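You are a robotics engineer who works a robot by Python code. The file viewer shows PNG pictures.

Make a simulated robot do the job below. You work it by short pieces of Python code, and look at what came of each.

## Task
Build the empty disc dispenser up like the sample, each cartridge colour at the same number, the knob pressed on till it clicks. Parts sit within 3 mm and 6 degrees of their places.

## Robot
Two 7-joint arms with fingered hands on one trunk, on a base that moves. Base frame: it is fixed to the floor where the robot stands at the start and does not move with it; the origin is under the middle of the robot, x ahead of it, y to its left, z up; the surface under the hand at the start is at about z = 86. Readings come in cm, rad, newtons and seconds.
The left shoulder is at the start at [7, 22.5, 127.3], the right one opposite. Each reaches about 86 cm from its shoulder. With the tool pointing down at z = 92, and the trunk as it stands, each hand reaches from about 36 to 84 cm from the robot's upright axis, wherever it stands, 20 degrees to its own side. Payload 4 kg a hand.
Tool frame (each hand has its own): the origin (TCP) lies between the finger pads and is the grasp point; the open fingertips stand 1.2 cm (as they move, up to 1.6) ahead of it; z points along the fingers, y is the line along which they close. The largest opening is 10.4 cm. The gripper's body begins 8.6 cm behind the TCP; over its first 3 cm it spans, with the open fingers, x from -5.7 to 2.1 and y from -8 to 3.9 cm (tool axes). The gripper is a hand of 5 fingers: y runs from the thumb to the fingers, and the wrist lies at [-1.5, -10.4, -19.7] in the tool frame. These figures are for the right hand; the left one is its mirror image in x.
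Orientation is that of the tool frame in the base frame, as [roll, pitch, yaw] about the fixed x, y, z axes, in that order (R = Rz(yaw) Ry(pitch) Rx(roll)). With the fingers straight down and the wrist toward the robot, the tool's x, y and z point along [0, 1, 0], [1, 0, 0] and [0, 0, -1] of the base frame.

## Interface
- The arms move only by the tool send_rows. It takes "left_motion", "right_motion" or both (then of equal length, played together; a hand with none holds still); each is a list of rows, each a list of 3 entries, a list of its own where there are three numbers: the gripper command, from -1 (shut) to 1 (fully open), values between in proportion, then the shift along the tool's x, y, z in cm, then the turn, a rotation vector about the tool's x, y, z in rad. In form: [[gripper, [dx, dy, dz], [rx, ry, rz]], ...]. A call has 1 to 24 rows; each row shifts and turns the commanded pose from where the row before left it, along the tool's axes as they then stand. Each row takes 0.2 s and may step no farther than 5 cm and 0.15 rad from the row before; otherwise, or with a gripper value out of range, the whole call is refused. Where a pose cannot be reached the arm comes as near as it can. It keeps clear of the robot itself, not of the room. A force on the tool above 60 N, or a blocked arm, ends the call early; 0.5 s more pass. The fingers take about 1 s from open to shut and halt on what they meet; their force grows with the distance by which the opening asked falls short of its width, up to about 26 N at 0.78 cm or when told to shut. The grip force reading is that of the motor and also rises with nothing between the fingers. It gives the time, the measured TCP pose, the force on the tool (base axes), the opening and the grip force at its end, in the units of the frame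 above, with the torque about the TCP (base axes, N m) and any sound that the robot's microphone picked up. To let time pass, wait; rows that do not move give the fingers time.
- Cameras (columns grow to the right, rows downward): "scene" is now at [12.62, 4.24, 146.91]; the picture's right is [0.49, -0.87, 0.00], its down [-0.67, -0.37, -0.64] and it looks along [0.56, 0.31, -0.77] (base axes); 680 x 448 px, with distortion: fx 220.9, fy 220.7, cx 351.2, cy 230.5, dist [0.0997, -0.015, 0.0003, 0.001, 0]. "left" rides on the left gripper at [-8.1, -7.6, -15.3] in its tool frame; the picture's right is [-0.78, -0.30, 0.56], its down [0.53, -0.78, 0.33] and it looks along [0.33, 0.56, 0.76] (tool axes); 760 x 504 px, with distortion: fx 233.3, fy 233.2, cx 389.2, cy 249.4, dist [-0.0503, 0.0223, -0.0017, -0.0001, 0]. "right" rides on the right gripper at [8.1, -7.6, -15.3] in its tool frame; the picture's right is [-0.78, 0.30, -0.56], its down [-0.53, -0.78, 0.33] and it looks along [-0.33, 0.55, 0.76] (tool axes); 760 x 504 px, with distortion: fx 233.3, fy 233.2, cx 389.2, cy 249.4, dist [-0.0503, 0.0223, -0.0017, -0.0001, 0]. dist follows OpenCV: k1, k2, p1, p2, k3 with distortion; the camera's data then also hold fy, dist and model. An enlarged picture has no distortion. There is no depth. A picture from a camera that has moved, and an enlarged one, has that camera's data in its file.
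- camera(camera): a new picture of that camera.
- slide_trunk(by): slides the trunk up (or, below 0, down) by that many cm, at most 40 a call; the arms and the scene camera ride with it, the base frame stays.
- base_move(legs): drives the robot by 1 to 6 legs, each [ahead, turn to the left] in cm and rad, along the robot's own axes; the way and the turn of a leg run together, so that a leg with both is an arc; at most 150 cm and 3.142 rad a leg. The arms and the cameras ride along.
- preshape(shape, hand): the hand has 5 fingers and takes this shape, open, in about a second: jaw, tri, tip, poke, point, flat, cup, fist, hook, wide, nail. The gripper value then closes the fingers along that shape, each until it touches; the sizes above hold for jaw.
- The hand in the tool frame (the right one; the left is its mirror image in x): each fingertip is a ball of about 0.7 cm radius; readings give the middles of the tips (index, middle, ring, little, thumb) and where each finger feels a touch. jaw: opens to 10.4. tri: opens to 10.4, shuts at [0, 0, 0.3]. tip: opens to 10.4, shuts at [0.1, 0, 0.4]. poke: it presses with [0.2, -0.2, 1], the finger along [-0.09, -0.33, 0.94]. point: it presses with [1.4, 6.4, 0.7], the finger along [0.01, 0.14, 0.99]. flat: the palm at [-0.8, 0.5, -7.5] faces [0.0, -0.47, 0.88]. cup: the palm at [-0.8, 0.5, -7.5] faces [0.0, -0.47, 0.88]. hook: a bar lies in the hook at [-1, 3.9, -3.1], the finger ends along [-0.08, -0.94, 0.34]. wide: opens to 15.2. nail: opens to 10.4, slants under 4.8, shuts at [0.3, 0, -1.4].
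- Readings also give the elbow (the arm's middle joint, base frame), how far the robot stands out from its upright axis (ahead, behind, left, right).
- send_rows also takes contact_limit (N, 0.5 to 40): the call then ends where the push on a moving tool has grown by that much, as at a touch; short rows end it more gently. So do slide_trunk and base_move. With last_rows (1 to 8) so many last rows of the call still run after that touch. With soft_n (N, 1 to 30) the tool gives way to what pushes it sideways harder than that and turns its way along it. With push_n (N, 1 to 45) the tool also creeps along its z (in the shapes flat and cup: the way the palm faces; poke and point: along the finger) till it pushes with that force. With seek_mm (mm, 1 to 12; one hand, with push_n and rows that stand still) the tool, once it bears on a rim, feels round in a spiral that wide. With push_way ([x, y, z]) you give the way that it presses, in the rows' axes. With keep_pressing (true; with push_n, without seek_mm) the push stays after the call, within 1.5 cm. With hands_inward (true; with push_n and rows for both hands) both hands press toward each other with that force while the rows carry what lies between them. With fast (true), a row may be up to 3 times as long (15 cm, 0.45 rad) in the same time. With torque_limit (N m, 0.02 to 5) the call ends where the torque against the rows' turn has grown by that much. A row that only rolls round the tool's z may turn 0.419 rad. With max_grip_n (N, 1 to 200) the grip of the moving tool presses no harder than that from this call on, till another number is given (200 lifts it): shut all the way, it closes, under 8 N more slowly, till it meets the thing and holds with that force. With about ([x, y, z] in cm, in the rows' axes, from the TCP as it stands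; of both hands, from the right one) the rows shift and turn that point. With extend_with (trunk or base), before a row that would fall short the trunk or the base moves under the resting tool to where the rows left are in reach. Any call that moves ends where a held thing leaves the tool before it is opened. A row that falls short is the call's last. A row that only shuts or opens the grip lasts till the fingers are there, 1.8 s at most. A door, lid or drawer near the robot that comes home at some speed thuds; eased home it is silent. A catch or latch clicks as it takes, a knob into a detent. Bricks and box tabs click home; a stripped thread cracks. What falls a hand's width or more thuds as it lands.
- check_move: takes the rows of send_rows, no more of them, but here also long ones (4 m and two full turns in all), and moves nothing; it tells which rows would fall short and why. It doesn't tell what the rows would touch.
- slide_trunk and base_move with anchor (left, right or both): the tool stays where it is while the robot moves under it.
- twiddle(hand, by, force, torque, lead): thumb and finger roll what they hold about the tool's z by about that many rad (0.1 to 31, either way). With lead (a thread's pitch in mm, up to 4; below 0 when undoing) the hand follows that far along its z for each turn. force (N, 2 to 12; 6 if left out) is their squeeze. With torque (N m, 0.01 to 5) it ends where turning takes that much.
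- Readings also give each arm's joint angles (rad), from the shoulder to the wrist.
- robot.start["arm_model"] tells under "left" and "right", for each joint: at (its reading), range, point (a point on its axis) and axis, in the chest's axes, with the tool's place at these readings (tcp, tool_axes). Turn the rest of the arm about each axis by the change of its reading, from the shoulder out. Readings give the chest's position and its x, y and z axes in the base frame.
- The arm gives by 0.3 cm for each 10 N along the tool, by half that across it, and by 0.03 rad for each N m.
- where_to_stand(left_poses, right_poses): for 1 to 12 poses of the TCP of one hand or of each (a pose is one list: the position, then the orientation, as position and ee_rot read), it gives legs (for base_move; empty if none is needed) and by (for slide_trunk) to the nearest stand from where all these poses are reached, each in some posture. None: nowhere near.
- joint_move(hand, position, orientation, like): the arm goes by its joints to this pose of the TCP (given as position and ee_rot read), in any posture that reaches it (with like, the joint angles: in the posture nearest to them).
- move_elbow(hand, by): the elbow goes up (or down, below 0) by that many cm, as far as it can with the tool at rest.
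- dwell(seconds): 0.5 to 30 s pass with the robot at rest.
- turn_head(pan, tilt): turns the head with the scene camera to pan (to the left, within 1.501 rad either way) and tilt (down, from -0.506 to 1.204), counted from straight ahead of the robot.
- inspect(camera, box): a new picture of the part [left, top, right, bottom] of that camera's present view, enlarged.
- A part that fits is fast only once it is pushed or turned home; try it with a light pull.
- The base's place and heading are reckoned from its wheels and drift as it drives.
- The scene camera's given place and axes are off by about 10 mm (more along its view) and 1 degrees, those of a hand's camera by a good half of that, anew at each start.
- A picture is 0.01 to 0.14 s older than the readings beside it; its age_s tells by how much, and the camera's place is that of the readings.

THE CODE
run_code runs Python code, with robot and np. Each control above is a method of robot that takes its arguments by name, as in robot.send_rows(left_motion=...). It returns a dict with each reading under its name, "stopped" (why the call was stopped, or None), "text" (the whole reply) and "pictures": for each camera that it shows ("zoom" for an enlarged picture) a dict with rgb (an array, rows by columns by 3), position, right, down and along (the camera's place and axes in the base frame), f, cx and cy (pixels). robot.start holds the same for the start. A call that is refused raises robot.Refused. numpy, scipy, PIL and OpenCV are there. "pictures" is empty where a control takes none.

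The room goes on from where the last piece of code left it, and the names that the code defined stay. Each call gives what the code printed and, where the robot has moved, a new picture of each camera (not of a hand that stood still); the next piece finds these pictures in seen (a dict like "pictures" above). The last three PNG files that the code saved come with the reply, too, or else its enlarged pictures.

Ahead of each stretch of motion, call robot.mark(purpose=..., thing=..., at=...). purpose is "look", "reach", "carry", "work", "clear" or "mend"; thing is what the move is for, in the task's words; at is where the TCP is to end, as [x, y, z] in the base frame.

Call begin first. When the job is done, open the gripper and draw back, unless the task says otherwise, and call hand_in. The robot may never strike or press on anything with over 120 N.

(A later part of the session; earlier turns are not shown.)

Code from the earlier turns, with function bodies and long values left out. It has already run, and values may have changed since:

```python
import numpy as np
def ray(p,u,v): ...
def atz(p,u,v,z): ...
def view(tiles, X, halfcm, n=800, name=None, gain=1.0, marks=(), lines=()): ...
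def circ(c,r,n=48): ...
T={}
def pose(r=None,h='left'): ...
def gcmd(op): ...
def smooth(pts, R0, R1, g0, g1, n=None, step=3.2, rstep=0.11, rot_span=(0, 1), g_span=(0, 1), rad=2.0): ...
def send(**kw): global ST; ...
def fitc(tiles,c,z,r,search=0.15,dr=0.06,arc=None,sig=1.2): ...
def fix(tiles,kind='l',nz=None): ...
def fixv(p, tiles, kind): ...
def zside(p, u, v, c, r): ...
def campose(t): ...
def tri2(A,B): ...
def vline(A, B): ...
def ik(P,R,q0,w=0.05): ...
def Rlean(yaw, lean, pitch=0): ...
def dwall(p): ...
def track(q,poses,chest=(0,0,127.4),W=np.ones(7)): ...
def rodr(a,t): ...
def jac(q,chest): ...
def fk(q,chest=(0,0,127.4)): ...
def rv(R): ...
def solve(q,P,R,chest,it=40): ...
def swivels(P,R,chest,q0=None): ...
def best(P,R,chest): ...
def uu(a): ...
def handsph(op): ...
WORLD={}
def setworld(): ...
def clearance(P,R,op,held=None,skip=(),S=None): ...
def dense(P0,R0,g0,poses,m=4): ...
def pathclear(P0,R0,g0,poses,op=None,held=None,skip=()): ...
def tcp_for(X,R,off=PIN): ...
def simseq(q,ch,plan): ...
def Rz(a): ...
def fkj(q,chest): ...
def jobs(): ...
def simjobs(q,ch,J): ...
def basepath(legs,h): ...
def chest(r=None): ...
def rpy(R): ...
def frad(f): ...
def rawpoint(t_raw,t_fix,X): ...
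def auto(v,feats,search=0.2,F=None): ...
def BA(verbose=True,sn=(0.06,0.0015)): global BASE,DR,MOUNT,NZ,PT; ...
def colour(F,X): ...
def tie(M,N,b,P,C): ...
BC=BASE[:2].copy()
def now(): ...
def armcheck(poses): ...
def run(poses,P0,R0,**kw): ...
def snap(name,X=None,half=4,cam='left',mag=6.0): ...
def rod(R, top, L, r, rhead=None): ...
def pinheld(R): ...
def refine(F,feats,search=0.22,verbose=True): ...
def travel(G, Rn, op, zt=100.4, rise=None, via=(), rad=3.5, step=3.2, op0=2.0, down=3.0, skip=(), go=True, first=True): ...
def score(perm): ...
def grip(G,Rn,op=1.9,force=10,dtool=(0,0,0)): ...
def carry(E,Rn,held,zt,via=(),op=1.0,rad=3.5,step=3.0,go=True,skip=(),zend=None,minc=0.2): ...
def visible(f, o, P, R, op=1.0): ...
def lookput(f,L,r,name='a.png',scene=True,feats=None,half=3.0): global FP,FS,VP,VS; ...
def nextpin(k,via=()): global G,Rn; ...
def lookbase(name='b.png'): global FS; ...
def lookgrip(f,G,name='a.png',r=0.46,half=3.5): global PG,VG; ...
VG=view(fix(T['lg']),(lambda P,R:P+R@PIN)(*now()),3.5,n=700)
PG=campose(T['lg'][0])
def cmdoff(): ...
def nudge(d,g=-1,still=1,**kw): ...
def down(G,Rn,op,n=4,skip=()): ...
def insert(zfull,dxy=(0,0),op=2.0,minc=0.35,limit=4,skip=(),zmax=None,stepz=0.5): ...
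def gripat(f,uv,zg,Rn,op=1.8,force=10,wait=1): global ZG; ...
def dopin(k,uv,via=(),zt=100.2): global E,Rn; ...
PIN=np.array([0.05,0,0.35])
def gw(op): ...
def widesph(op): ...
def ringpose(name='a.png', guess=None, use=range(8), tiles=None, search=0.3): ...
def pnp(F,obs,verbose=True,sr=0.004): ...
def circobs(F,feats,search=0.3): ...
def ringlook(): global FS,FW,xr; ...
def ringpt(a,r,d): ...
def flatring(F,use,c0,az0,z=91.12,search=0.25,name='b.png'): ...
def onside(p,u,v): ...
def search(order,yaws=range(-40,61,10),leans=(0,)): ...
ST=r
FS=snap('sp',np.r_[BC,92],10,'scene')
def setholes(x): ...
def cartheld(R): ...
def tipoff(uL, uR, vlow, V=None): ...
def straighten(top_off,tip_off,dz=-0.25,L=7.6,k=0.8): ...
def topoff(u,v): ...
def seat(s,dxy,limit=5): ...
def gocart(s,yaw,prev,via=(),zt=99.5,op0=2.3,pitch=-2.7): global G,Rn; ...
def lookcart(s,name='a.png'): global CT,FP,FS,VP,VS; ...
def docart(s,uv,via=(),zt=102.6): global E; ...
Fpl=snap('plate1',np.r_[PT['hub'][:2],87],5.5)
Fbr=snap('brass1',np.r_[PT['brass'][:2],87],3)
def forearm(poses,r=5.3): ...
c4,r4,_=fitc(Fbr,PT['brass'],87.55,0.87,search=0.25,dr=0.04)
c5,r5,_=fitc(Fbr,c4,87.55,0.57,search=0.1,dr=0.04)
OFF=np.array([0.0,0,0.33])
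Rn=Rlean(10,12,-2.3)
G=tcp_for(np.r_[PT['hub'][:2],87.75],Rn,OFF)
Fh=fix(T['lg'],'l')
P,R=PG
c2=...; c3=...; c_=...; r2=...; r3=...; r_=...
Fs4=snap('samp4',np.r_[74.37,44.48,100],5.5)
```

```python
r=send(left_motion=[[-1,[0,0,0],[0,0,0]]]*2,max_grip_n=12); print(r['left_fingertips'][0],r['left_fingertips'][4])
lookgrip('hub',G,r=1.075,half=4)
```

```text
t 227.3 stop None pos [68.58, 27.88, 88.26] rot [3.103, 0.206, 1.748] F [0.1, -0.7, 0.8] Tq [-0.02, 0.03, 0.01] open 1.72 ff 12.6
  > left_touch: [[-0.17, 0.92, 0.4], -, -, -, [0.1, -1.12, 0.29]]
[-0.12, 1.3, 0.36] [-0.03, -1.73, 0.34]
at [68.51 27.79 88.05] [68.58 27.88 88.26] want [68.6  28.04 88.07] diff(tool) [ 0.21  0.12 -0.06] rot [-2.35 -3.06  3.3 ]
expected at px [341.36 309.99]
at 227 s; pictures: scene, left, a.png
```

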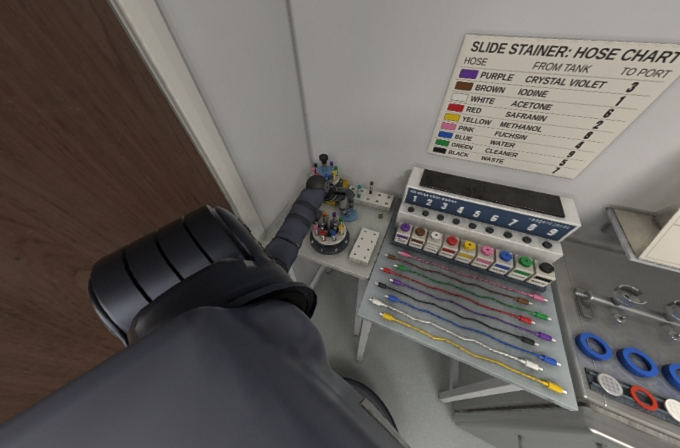

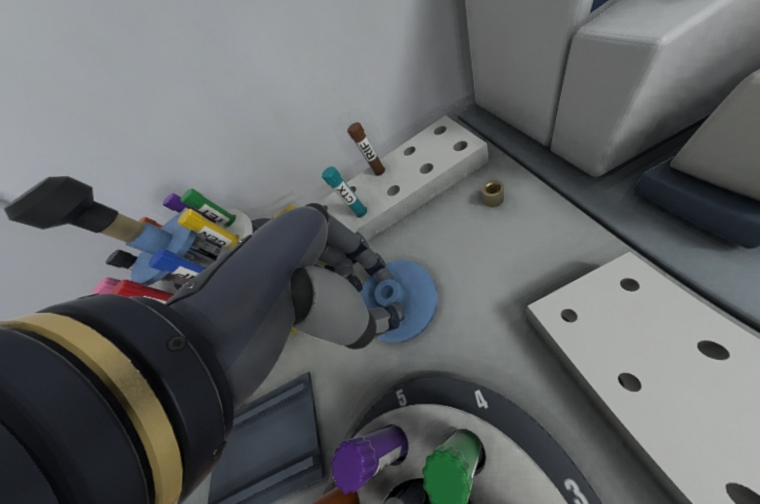

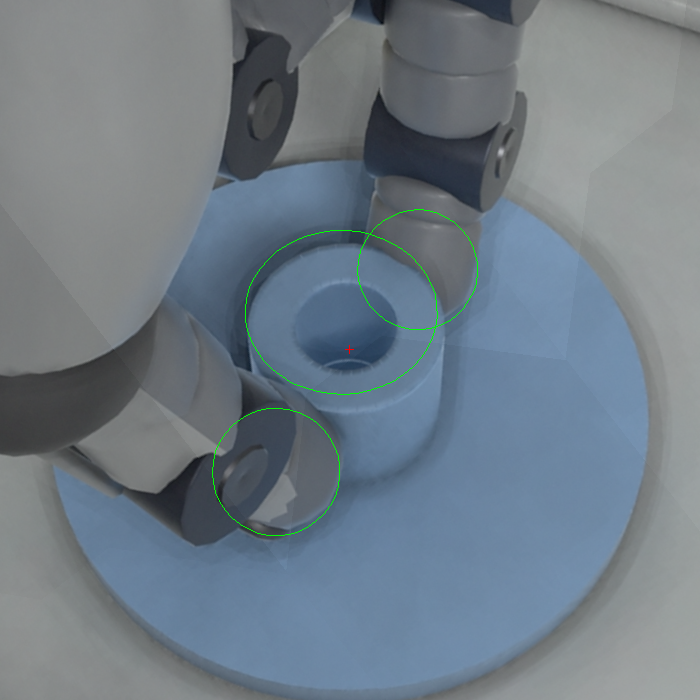

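```python
Fh=fix(T['lg'],'l'); P,R=PG; Th0=T['lg']
c_,r_,_=fitc(Fh,PT['hub'],88.24,0.565,search=0.35,dr=0.02); c3,r3,_=fitc(Fh,c_,86.4,3.58,search=0.2,dr=0.02,arc=(150,360))
HT=R.T@(c_-P); HP=R.T@(c3-P); HUP=R.T@np.array([0,0,1.0]); print('hub top in tool',HT,'plate',HP,HUP)
def plateheld(R):
    a=np.linspace(0,2*np.pi,16,endpoint=False); e1=R.T@np.array([1,0,0]); e2=R.T@np.array([0,1,0]); c=HP-0.25*HUP
    return np.array([np.r_[c+rr*(np.cos(t)*e1+np.sin(t)*e2),0.27] for rr in (3.3,2.4,1.5,0.8,0.3) for t in a])
WORLD.pop('plate'); WORLD.pop('hub')
E=np.r_[BC,99.0+2.34]-Rn@HT; print(E)
robot.mark(purpose='carry',thing='blue plate',at=(E-[0,0,5.4]).tolist())
carry(E,Rn,plateheld(Rn),102.6,op=2.15,step=2.8,rad=3.0,skip=('table',))
def lookshaft(zt,r_in,r_out,name='a.png',extra=(),half=5.5):
    global FP,VP,FS,VS,PC
    F=snap('lp',np.r_[BC,97],8,mag=5.5); P,R=now(); o=F[0]['position']; obs=[]
    for j in range(1,9):
        k=f'cart{j}'; PT[k]=np.r_[WORLD[k][:2],95.25]
    FP=F; PC=campose(T['lp'][0]); print('campose',PC[0],'reading',pose()[0])
    L=[circ(np.r_[BC,zt],r_in),circ(np.r_[BC,zt],r_out)]+list(extra)+[circ(PT[f'cart{j}'],0.69) for j in range(1,9)]
    VP=view(FP,np.r_[BC,zt-2.5],half,n=900,name=name,gain=1.4,lines=L)
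    FS=snap('sp',np.r_[BC,97],9,'scene'); VS=view(FS,np.r_[BC,zt-2.5],half+0.5,name='b.png',gain=1.4,n=720,lines=L+[circ(np.r_[BC,98.42],0.3)]); print('left right',VP['right'],'scene right',VS['right'])
lookshaft(101.34,0.565,1.075,extra=[circ(np.r_[BC,99.5],3.58)])
```

```text
hub top in tool [-0.04 -0.01 -0.19] plate [ 0.32 -0.06  1.62] [-0.21  0.04 -0.98]
[ 54.76  26.35 101.15]
14 clear (0.48, 'stub', 102) [ 54.8  26.4 101.1] {'wall': 18.9, 'axis': 36.6, 'err': 0.0, 'lim': 0.38}
t 230.6 stop None pos [54.81, 26.39, 101.37] rot [3.101, 0.211, 1.749] F [0.2, 0.2, -0.5] Tq [-0.01, 0.01, 0.0] open 1.58 ff 11.9
  > left_touch: [[-0.17, 0.94, 0.33], -, -, -, [-0.16, -1.24, 0.3]]
   elbow [18.12, 22.42, 102.51] wall 19.3
campose [ 54.82  26.44 101.19] reading [ 54.81  26.39 101.37]
left right [ 0.65 -0.76  0.  ] scene right [ 0.7  -0.72  0.  ]
at 231 s; pictures: scene, left, a.png, b.png
```

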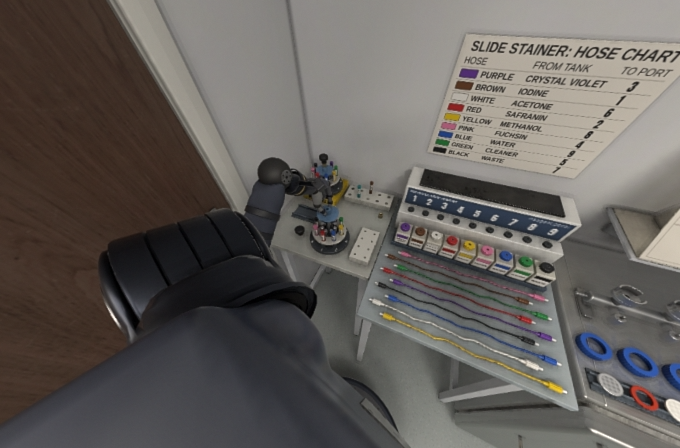

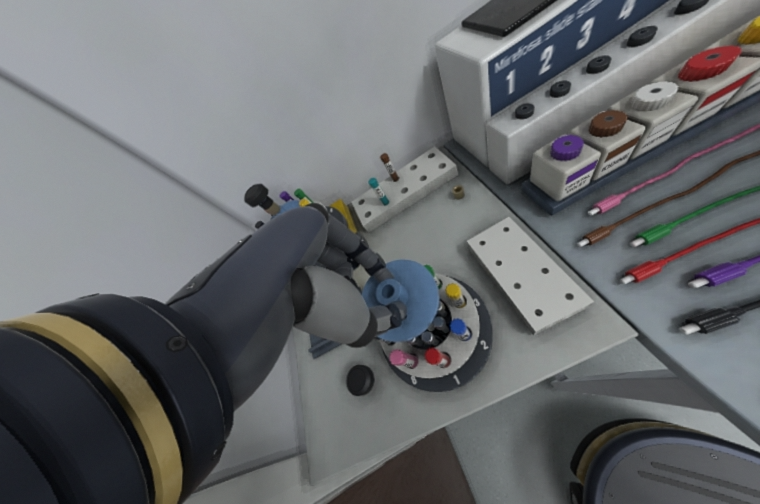

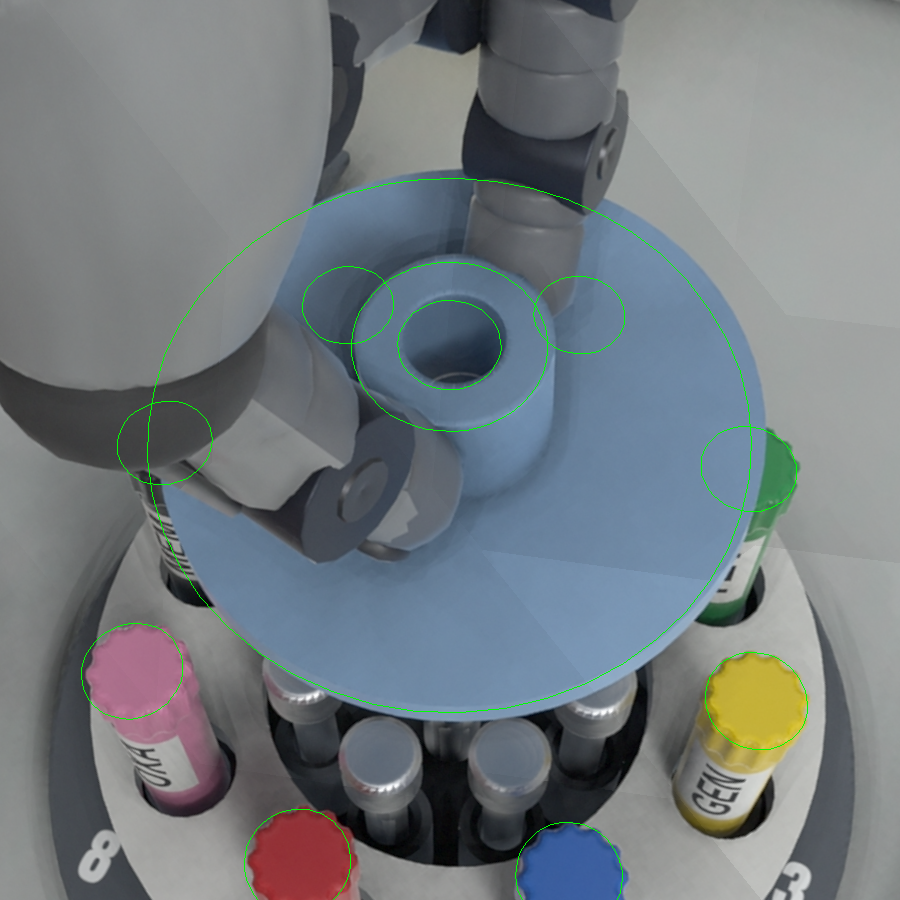

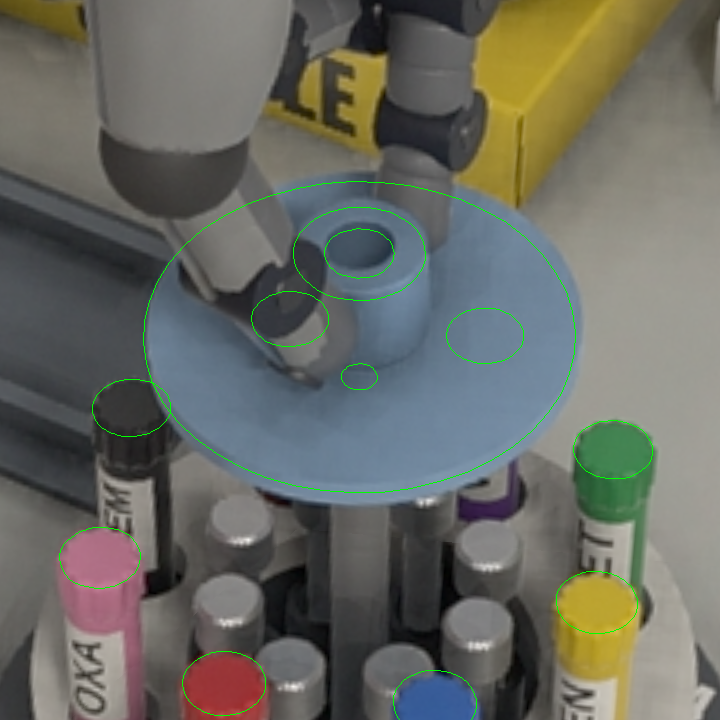

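```python
r=insert(95.68,dxy=(-0.04,0.05),op=2.15,minc=0.2,limit=3.5,skip=('shaft',),zmax=96.0,stepz=0.5)
lookshaft(95.95,0.565,1.075,extra=[circ(np.r_[BC,94.1],3.58)])
```

```text
down to 95.68 (0.62, 'stub', 8)
t 233.7 stop None pos [54.72, 26.41, 95.55] rot [3.101, 0.212, 1.749] F [-0.7, -0.1, 3.0] Tq [-0.01, 0.06, 0.01] open 1.74 ff 12.1
  > left_touch: [[-0.18, 0.92, 0.41], -, -, -, [-0.05, -1.13, 0.34]]
   elbow [16.27, 19.66, 101.44] wall 21.5
campose [54.81 26.43 95.4 ] reading [54.72 26.41 95.55]
left right [ 0.64 -0.76  0.  ] scene right [ 0.7  -0.72  0.  ]
at 234 s; pictures: scene, left, a.png, b.png
```

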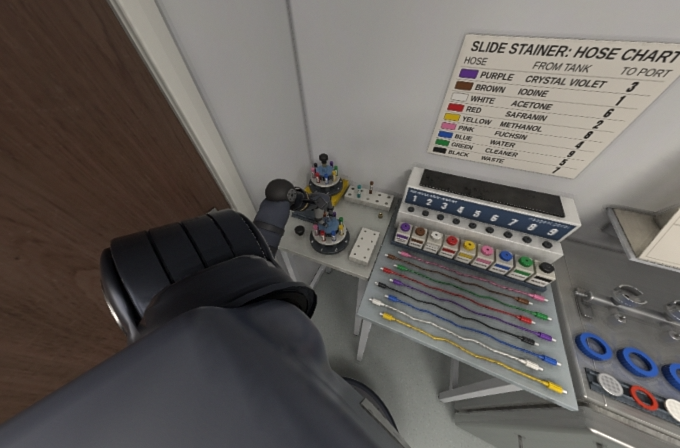

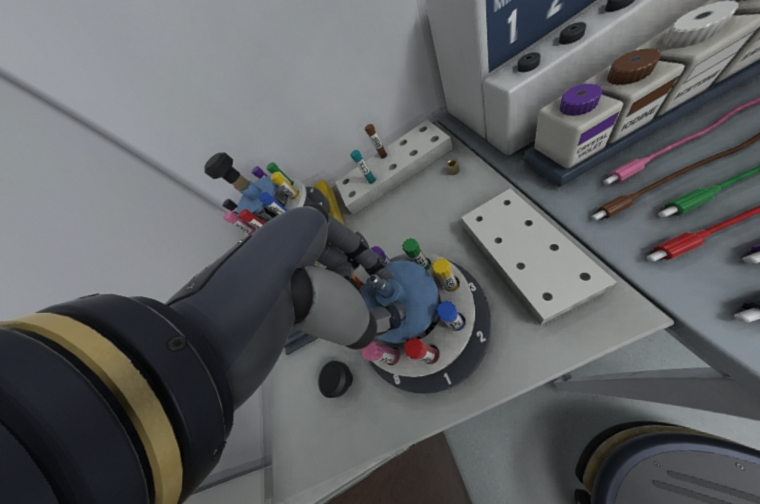

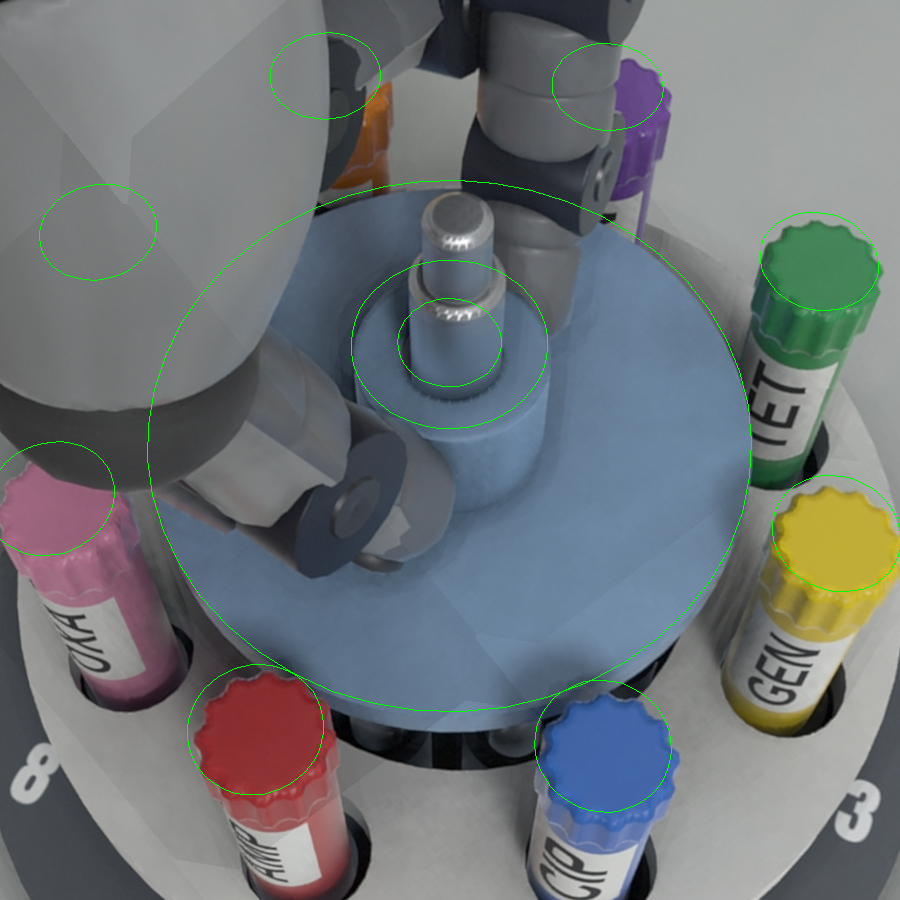

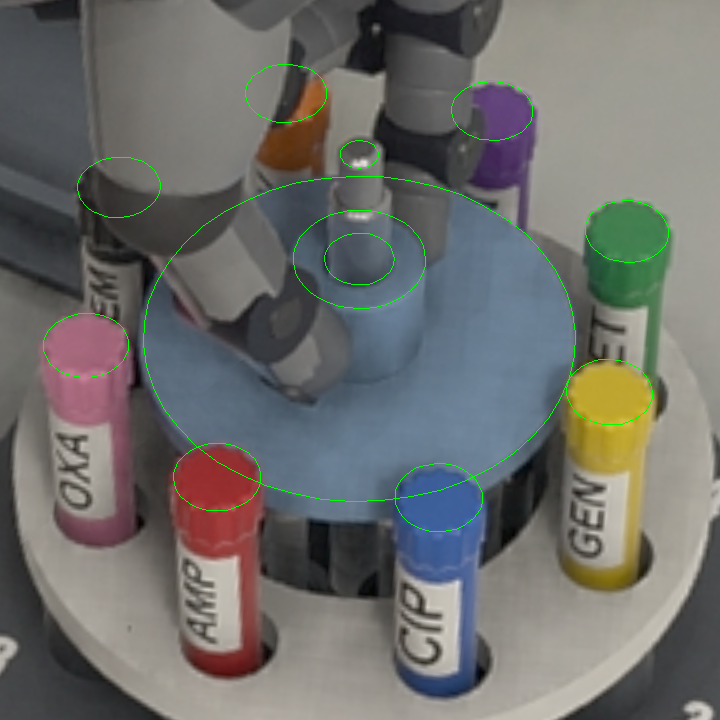

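```python
Fr=snap('rack2',np.r_[80,20,88],7); 
Vr=view(Fr,np.r_[79,19,87.5],6,name='a.png',gain=1.4,n=800)
Frs=snap('racks',np.r_[80,20,88],8,'scene'); Vrs=view(Frs,np.r_[79,19,87.5],6,name='b.png',gain=1.4,n=800)
print(Vr['position'],Vrs['position'])
Vr2=view(Fbr,np.r_[79,19,87.5],6,name='c.png',gain=1.4,n=800); print(Vr2['position'])
```

```text
[ 47.29  20.07 111.81] [ 18.57  -8.65 151.63]
[ 72.02  26.37 108.85]
at 234 s; pictures: a.png, b.png, c.png
```

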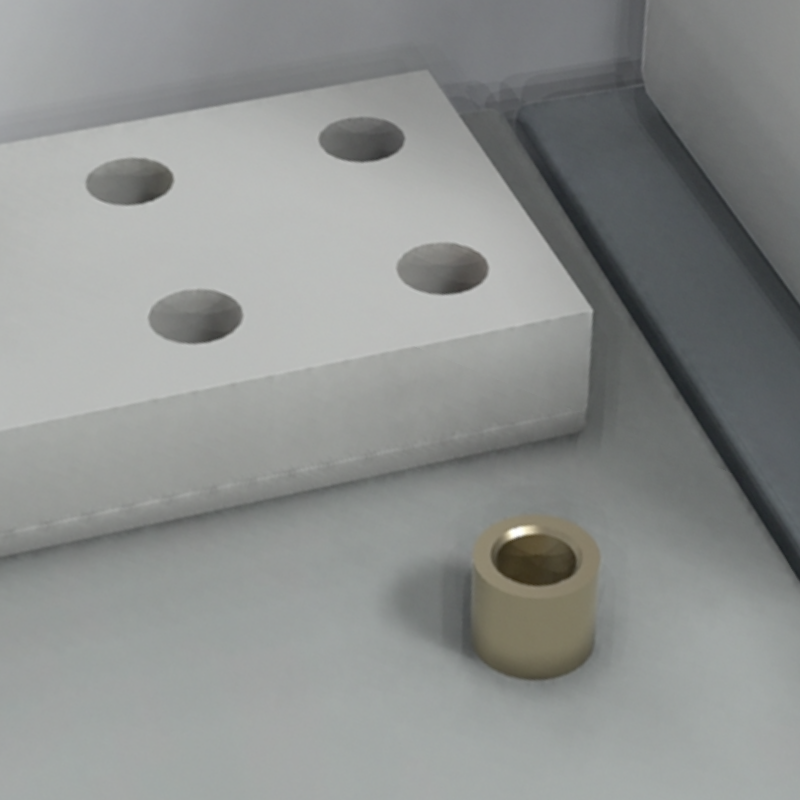

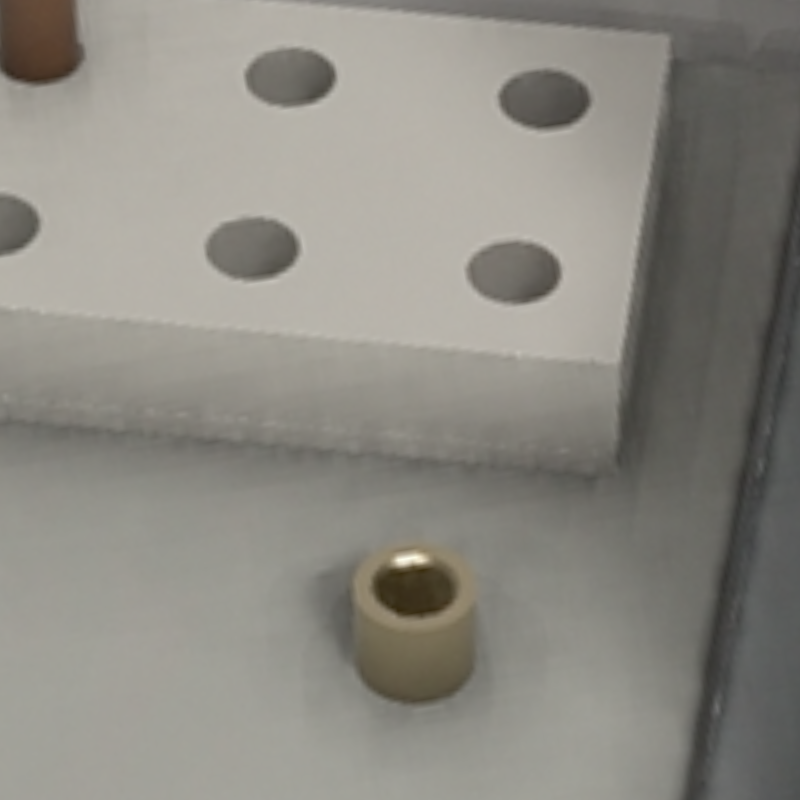

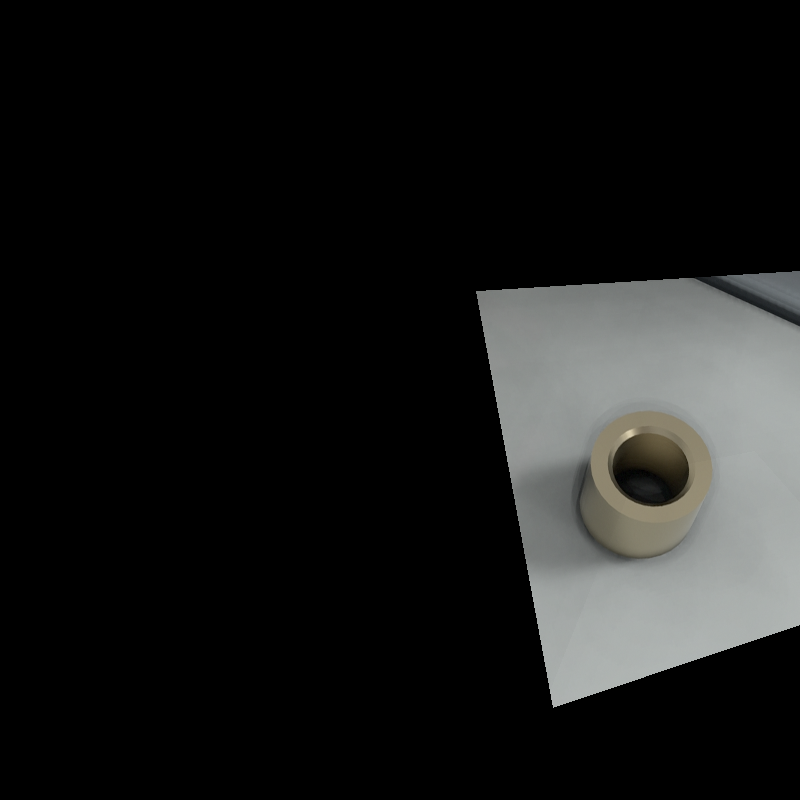

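```python
def tri2(obs):
    A=np.zeros((3,3)); b=np.zeros(3)
    for V,u,v in obs:
        o,d=ray(V,u,v); d=d/np.linalg.norm(d); M=np.eye(3)-np.outer(d,d); A+=M; b+=M@o
    return np.linalg.solve(A,b)
c1=tri2([(Vr,592,311),(Vrs,620,363)]); c0=tri2([(Vr,585,431),(Vrs,615,474)]); cb=tri2([(Vr,430,70),(Vrs,669,36)]); br=tri2([(Vr,536,557),(Vrs,415,589),(Vr2,651,466)])
print(c1,c0,cb,br, atz(Vr,0,430,c1[2]), atz(Vr,585,431,85.9), atz(Vrs,615,474,85.9))
ce=atz(Vr,0,430,c1[2]); e=(ce-c1)[:2]; e/=np.linalg.norm(e); nrm=np.array([e[1],-e[0]]); print(e,nrm)
for i in range(0,22,1):
    for j,dd in enumerate((0.7,2.1)): q=c1[:2]+e*(0.5+i)+nrm*dd; WORLD[f'rk{i}_{j}']=(q[0],q[1],0.75,86,c1[2]+0.1)
Wb=WORLD.pop('brass')
for yaw in (-20,-10,0,10,20,30,40):
  for lean in (0,12):
    R_=Rlean(yaw,lean,-2.3); G_=tcp_for(np.r_[br[:2],87.1],R_,OFF); print(yaw,lean,clearance(G_,R_,2.9,skip=('table',)),clearance(G_,R_,2.9)[0])
WORLD['brass']=Wb
```

```text
[80.44 16.03 88.1 ] [80.41 16.04 85.79] [87.55 18.21 88.21] [75.59 17.19 87.33] [77.69 24.81 88.1 ] [80.17 16.04 85.9 ] [80.39 16.04 85.9 ]
[-0.3   0.95] [0.95 0.3 ]
-20 0 (1.07, 'rk0_0', 2) 0.34
-20 12 (0.91, 'rk0_0', 2) 0.37
-10 0 (0.81, 'rk1_0', 2) 0.34
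-10 12 (0.64, 'rk1_0', 2) 0.37
0 0 (0.57, 'rk1_0', 2) 0.34
0 12 (0.51, 'rk1_0', 2) 0.37
10 0 (0.48, 'rk2_0', 2) 0.34
10 12 (0.41, 'rk2_0', 2) 0.37
20 0 (0.41, 'rk2_0', 2) 0.34
20 12 (0.45, 'rk2_0', 2) 0.37
30 0 (0.49, 'rk3_0', 2) 0.34
30 12 (0.52, 'rk3_0', 2) 0.37
40 0 (0.59, 'rk3_0', 2) 0.34
40 12 (0.73, 'rk3_0', 2) 0.37
at 234 s; pictures: none, as the robot has not moved
```

```python
PT['brass']=np.array([75.55,17.2,87.47]); WORLD['brass']=(75.55,17.2,0.89,86,87.5)
Rn=Rlean(-8,8,-2.0); G=tcp_for(np.r_[PT['brass'][:2],87.1],Rn,OFF)
WORLD['plate']=(*BC,3.58,86,94.1); WORLD['hub']=(*BC,1.075,86,95.95)
ps=travel(G,Rn,3.0,zt=101.5,op0=3.3,down=6,step=3.2,rad=3.0,go=False); print(forearm(ps))
assert forearm(ps)[0]>1.5
robot.mark(purpose='reach',thing='brass sleeve',at=G.tolist())
travel(G,Rn,3.0,zt=101.5,op0=3.3,down=6,step=3.2,rad=3.0)
lookgrip('brass',G,r=0.89,half=3.5)
FS=snap('sp',np.r_[BC,95],9,'scene'); VS=view(FS,np.r_[BC,95],6,name='b.png',gain=1.4,n=720,lines=[circ(np.r_[BC,95.95],1.075),circ(np.r_[BC,94.1],3.58)])
```

```text
17 clear (0.29, 'plate', 8) [54.8 26.4 95.5] {'wall': 19.8, 'axis': 33.6, 'err': 0.0, 'lim': 0.41}
(3.42, 'stub', 7, array([75.5, 17.2, 87.4]), array([ 34.3,  18.9, 105.1]))
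17 clear (0.29, 'plate', 8) [54.8 26.4 95.5] {'wall': 19.8, 'axis': 33.6, 'err': 0.0, 'lim': 0.41}
t 238.4 stop None pos [75.4, 17.48, 87.4] rot [3.104, 0.141, 1.427] F [0.5, 0.6, 0.0] Tq [-0.02, -0.01, -0.01] open 2.85 ff 0.1
   elbow [34.0, 19.31, 105.25] wall 26.4
at [75.31 17.28 87.31] [75.4  17.48 87.4 ] want [75.54 17.25 87.43] diff(tool) [-0.01  0.24 -0.11] rot [ 1.98  2.85 -3.63]
expected at px [366.72 307.09]
at 238 s; pictures: scene, left, a.png, b.png
```

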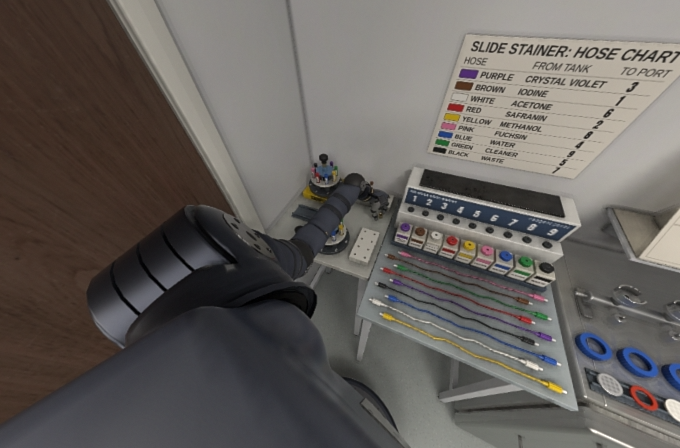

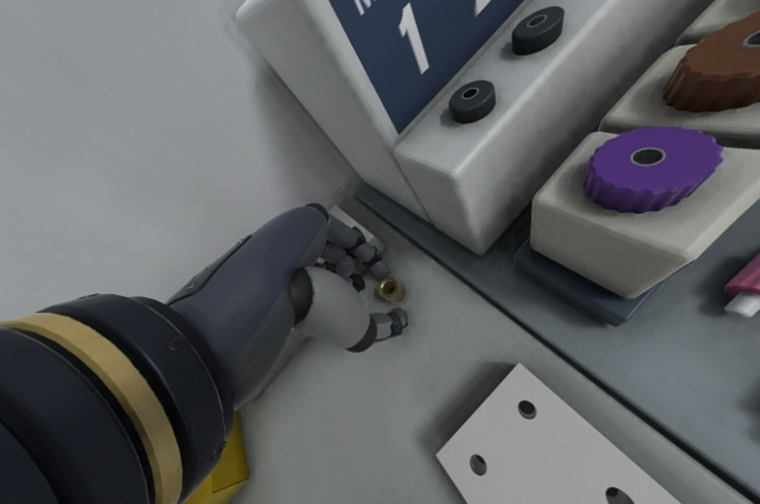

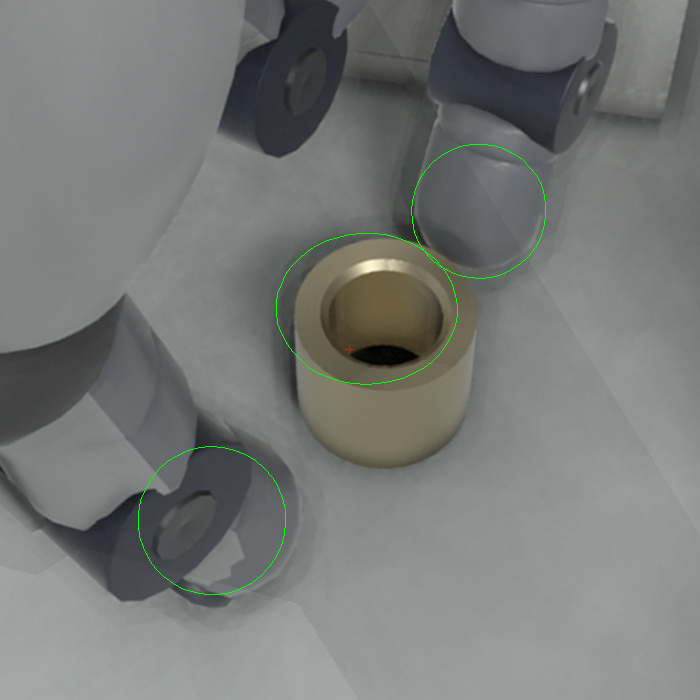

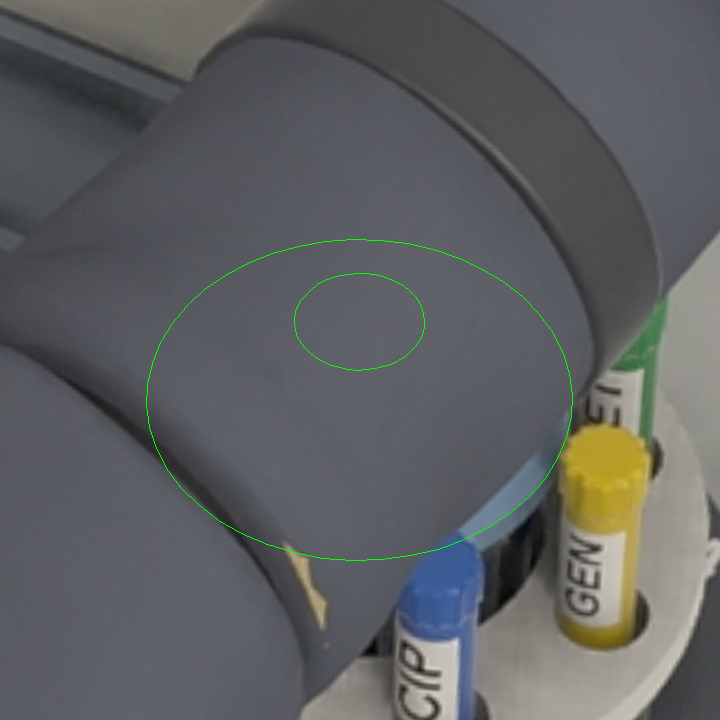

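```python
Fh=fix(T['lg'],'l'); P,R=PG
for z in (87.55,87.47,87.35):
    c_,r_,_=fitc(Fh,PT['brass'],z,0.89,search=0.35,dr=0.04)
    print(z,c_,r_,'tool at pinch',R.T@(np.r_[c_[:2],z-0.5]-P), 'near bottom edge', np.linalg.norm(atz(VG,384,467,z-1.58)[:2]-c_[:2]))
print(ST['left_fingertips'])
```

```text
87.55 [75.53 16.99 87.55] 0.8914315545224734 tool at pinch [-0.22  0.24  0.3 ] near bottom edge 0.846230991174776
87.47 [75.57 17.01 87.47] 0.8956428588652882 tool at pinch [-0.17  0.28  0.37] near bottom edge 0.8544140517866323
87.35 [75.65 17.04 87.35] 0.9032717629050913 tool at pinch [-0.11  0.35  0.49] near bottom edge 0.8676325370290184
[[-0.08, 2.14, 0.39], [0.85, -0.44, -4.71], [2.56, -0.68, -5.49], [3.61, -0.8, -6.24], [0.01, -2.3, 0.31]]
at 238 s; pictures: none, as the robot has not moved
```

```python
r=send(left_motion=[[gcmd(2.6),[-0.11,0.24,0],[0,0,0]]]+[[-1,[0,0,0],[0,0,0]]]*2,max_grip_n=12); print(r['left_fingertips'][0],r['left_fingertips'][4])
lookgrip('brass',G,r=0.89,half=3.5)
Fh=fix(T['lg'],'l'); P,R=PG
c_,r_,_=fitc(Fh,PT['brass'],87.47,0.89,search=0.35,dr=0.02); BT=R.T@(c_-P); BUP=R.T@np.array([0,0,1.0]); print(c_,r_,BT,R.T@(np.r_[c_[:2],86.97]-P))
```

```text
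t 240.3 stop None pos [75.66, 17.38, 87.49] rot [3.104, 0.139, 1.427] F [-0.1, -0.2, 0.0] Tq [-0.01, 0.02, 0.02] open 1.42 ff 12.5
  > left_touch: [[-0.19, 0.96, 0.45], -, -, -, [-0.16, -0.74, 0.21]]
[-0.22, 1.33, 0.34] [0.01, -1.29, 0.24]
at [75.56 17.22 87.28] [75.66 17.38 87.49] want [75.54 17.25 87.43] diff(tool) [ 0.   -0.02 -0.15] rot [ 2.47  0.13 -2.  ]
expected at px [350.26 322.8 ]
[75.65 16.95 87.47] 0.8888439370741705 [-0.28  0.13 -0.14] [-0.21  0.11  0.35]
at 240 s; pictures: scene, left, a.png
```

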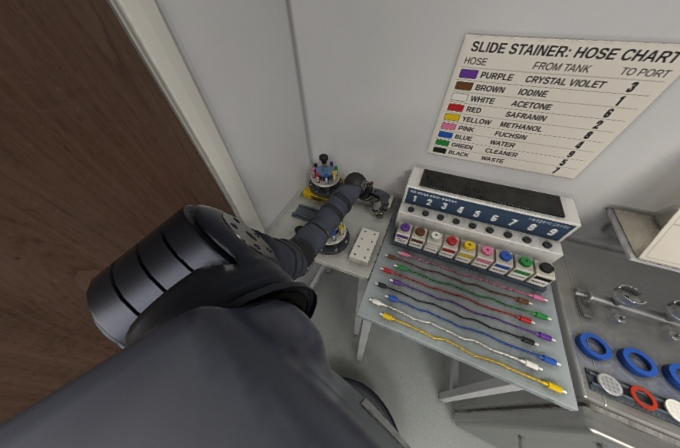

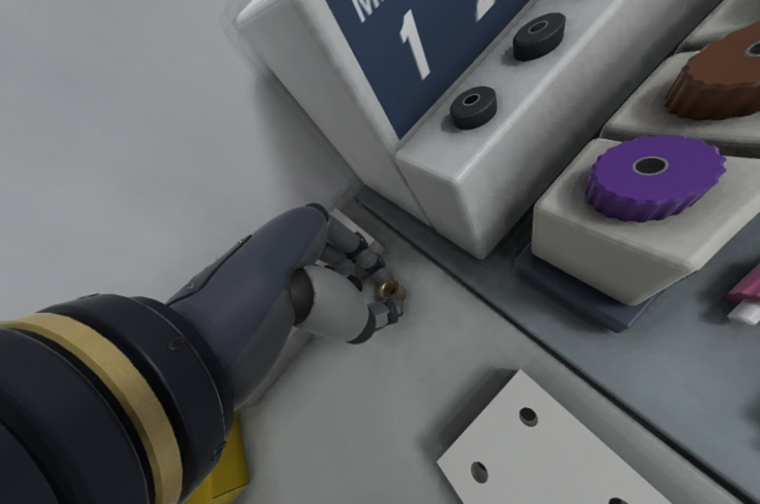

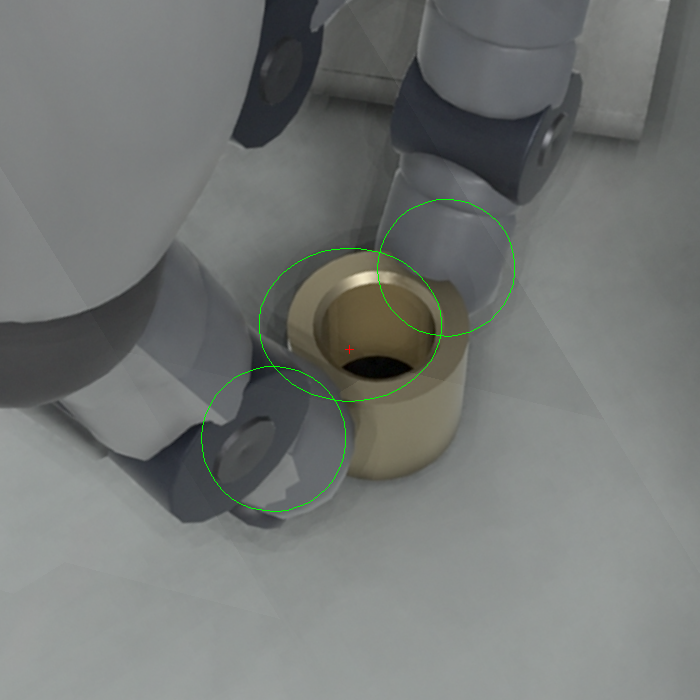

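```python
WORLD.pop('brass')
Rn=Rlean(10,8,-2.0)
held=np.array([np.r_[BT-BUP*0.8,0.9]])
E=np.r_[BC,100.6]-Rn@BT; print(E)
ps=carry(E,Rn,held,102.2,op=1.8,step=3.0,rad=3.5,skip=('table',),go=False); print(forearm(ps))
robot.mark(purpose='carry',thing='brass sleeve',at=(E-[0,0,3.05]).tolist())
carry(E,Rn,held,102.2,op=1.8,step=3.0,rad=3.5,skip=('table',))
lookshaft(100.6,0.575,0.89,extra=[circ(np.r_[BC,99.02],0.89),circ(np.r_[BC,95.95],1.075),circ(np.r_[BC,94.1],3.58)],half=4.5)
```

```text
[ 54.58  26.58 100.41]
17 clear (0.4, 'stub', 36) [ 54.6  26.6 100.4] {'wall': 18.3, 'axis': 36.8, 'err': 0.0, 'lim': 0.36}
(3.95, 'stub', 7, array([75.6, 17.3, 88.5]), array([ 34.4,  19.2, 105.2]))
17 clear (0.4, 'stub', 36) [ 54.6  26.6 100.4] {'wall': 18.3, 'axis': 36.8, 'err': 0.0, 'lim': 0.36}
t 244.1 stop None pos [54.53, 26.4, 100.72] rot [3.107, 0.14, 1.742] F [0.7, -0.9, -0.4] Tq [0.0, 0.01, -0.01] open 1.63 ff 5.5
  > left_touch: [[-0.18, 0.98, 0.26], -, -, -, [-0.29, -0.81, 0.24]]
   elbow [17.63, 22.19, 102.5] wall 19.4
campose [ 54.56  26.43 100.76] reading [ 54.53  26.4  100.72]
left right [ 0.7  -0.71  0.  ] scene right [ 0.7  -0.72  0.  ]
at 244 s; pictures: scene, left, a.png, b.png
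```

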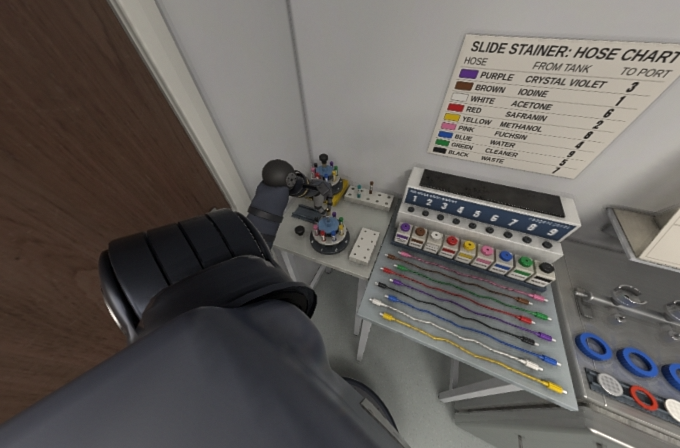

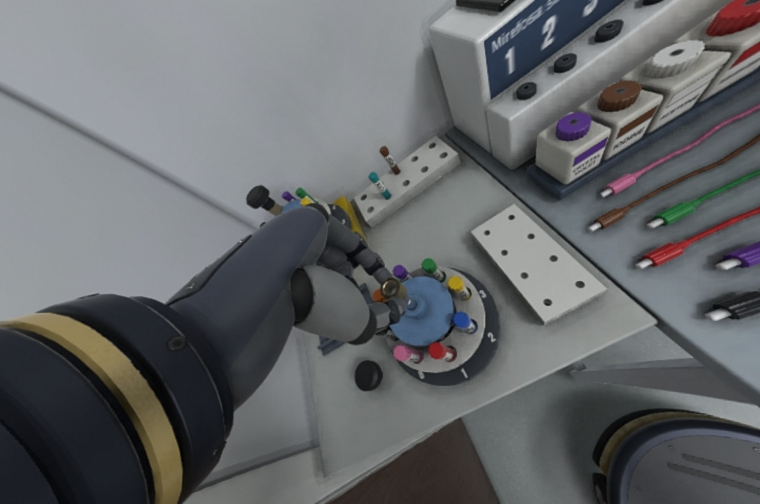

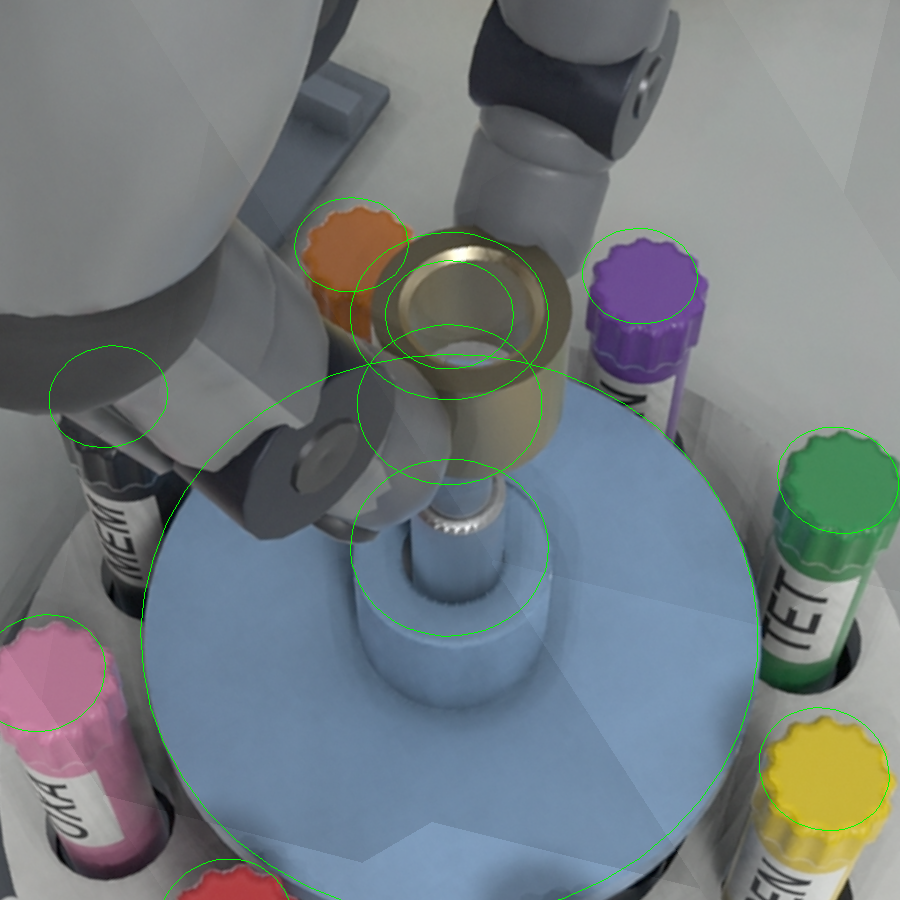

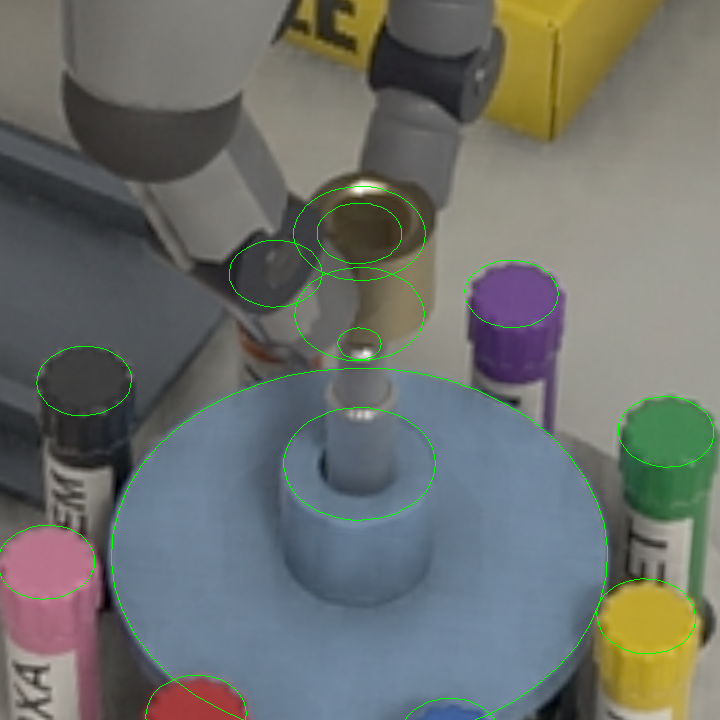

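```python
r=insert(97.33,dxy=(-0.03,0.09),op=1.8,minc=0.1,limit=3,skip=('shaft','stub'),zmax=97.6,stepz=0.45)
lookshaft(97.53,0.575,0.89,extra=[circ(np.r_[BC,95.95],1.075),circ(np.r_[BC,94.1],3.58)],half=4.5)
```

```text
down to 97.33 (0.43, 'hub', 0)
t 246.5 stop None pos [54.72, 26.64, 97.28] rot [3.106, 0.14, 1.743] F [-1.1, 0.3, 2.2] Tq [-0.01, -0.01, -0.04] open 1.47 ff 5.5
  > left_touch: [[-0.2, 0.9, 0.2], -, -, -, [-0.17, -0.88, 0.4]]
   elbow [16.81, 21.11, 102.09] wall 20.3
campose [54.74 26.54 97.25] reading [54.72 26.64 97.28]
left right [ 0.71 -0.71  0.  ] scene right [ 0.7  -0.72  0.  ]
at 246 s; pictures: scene, left, a.png, b.png
```

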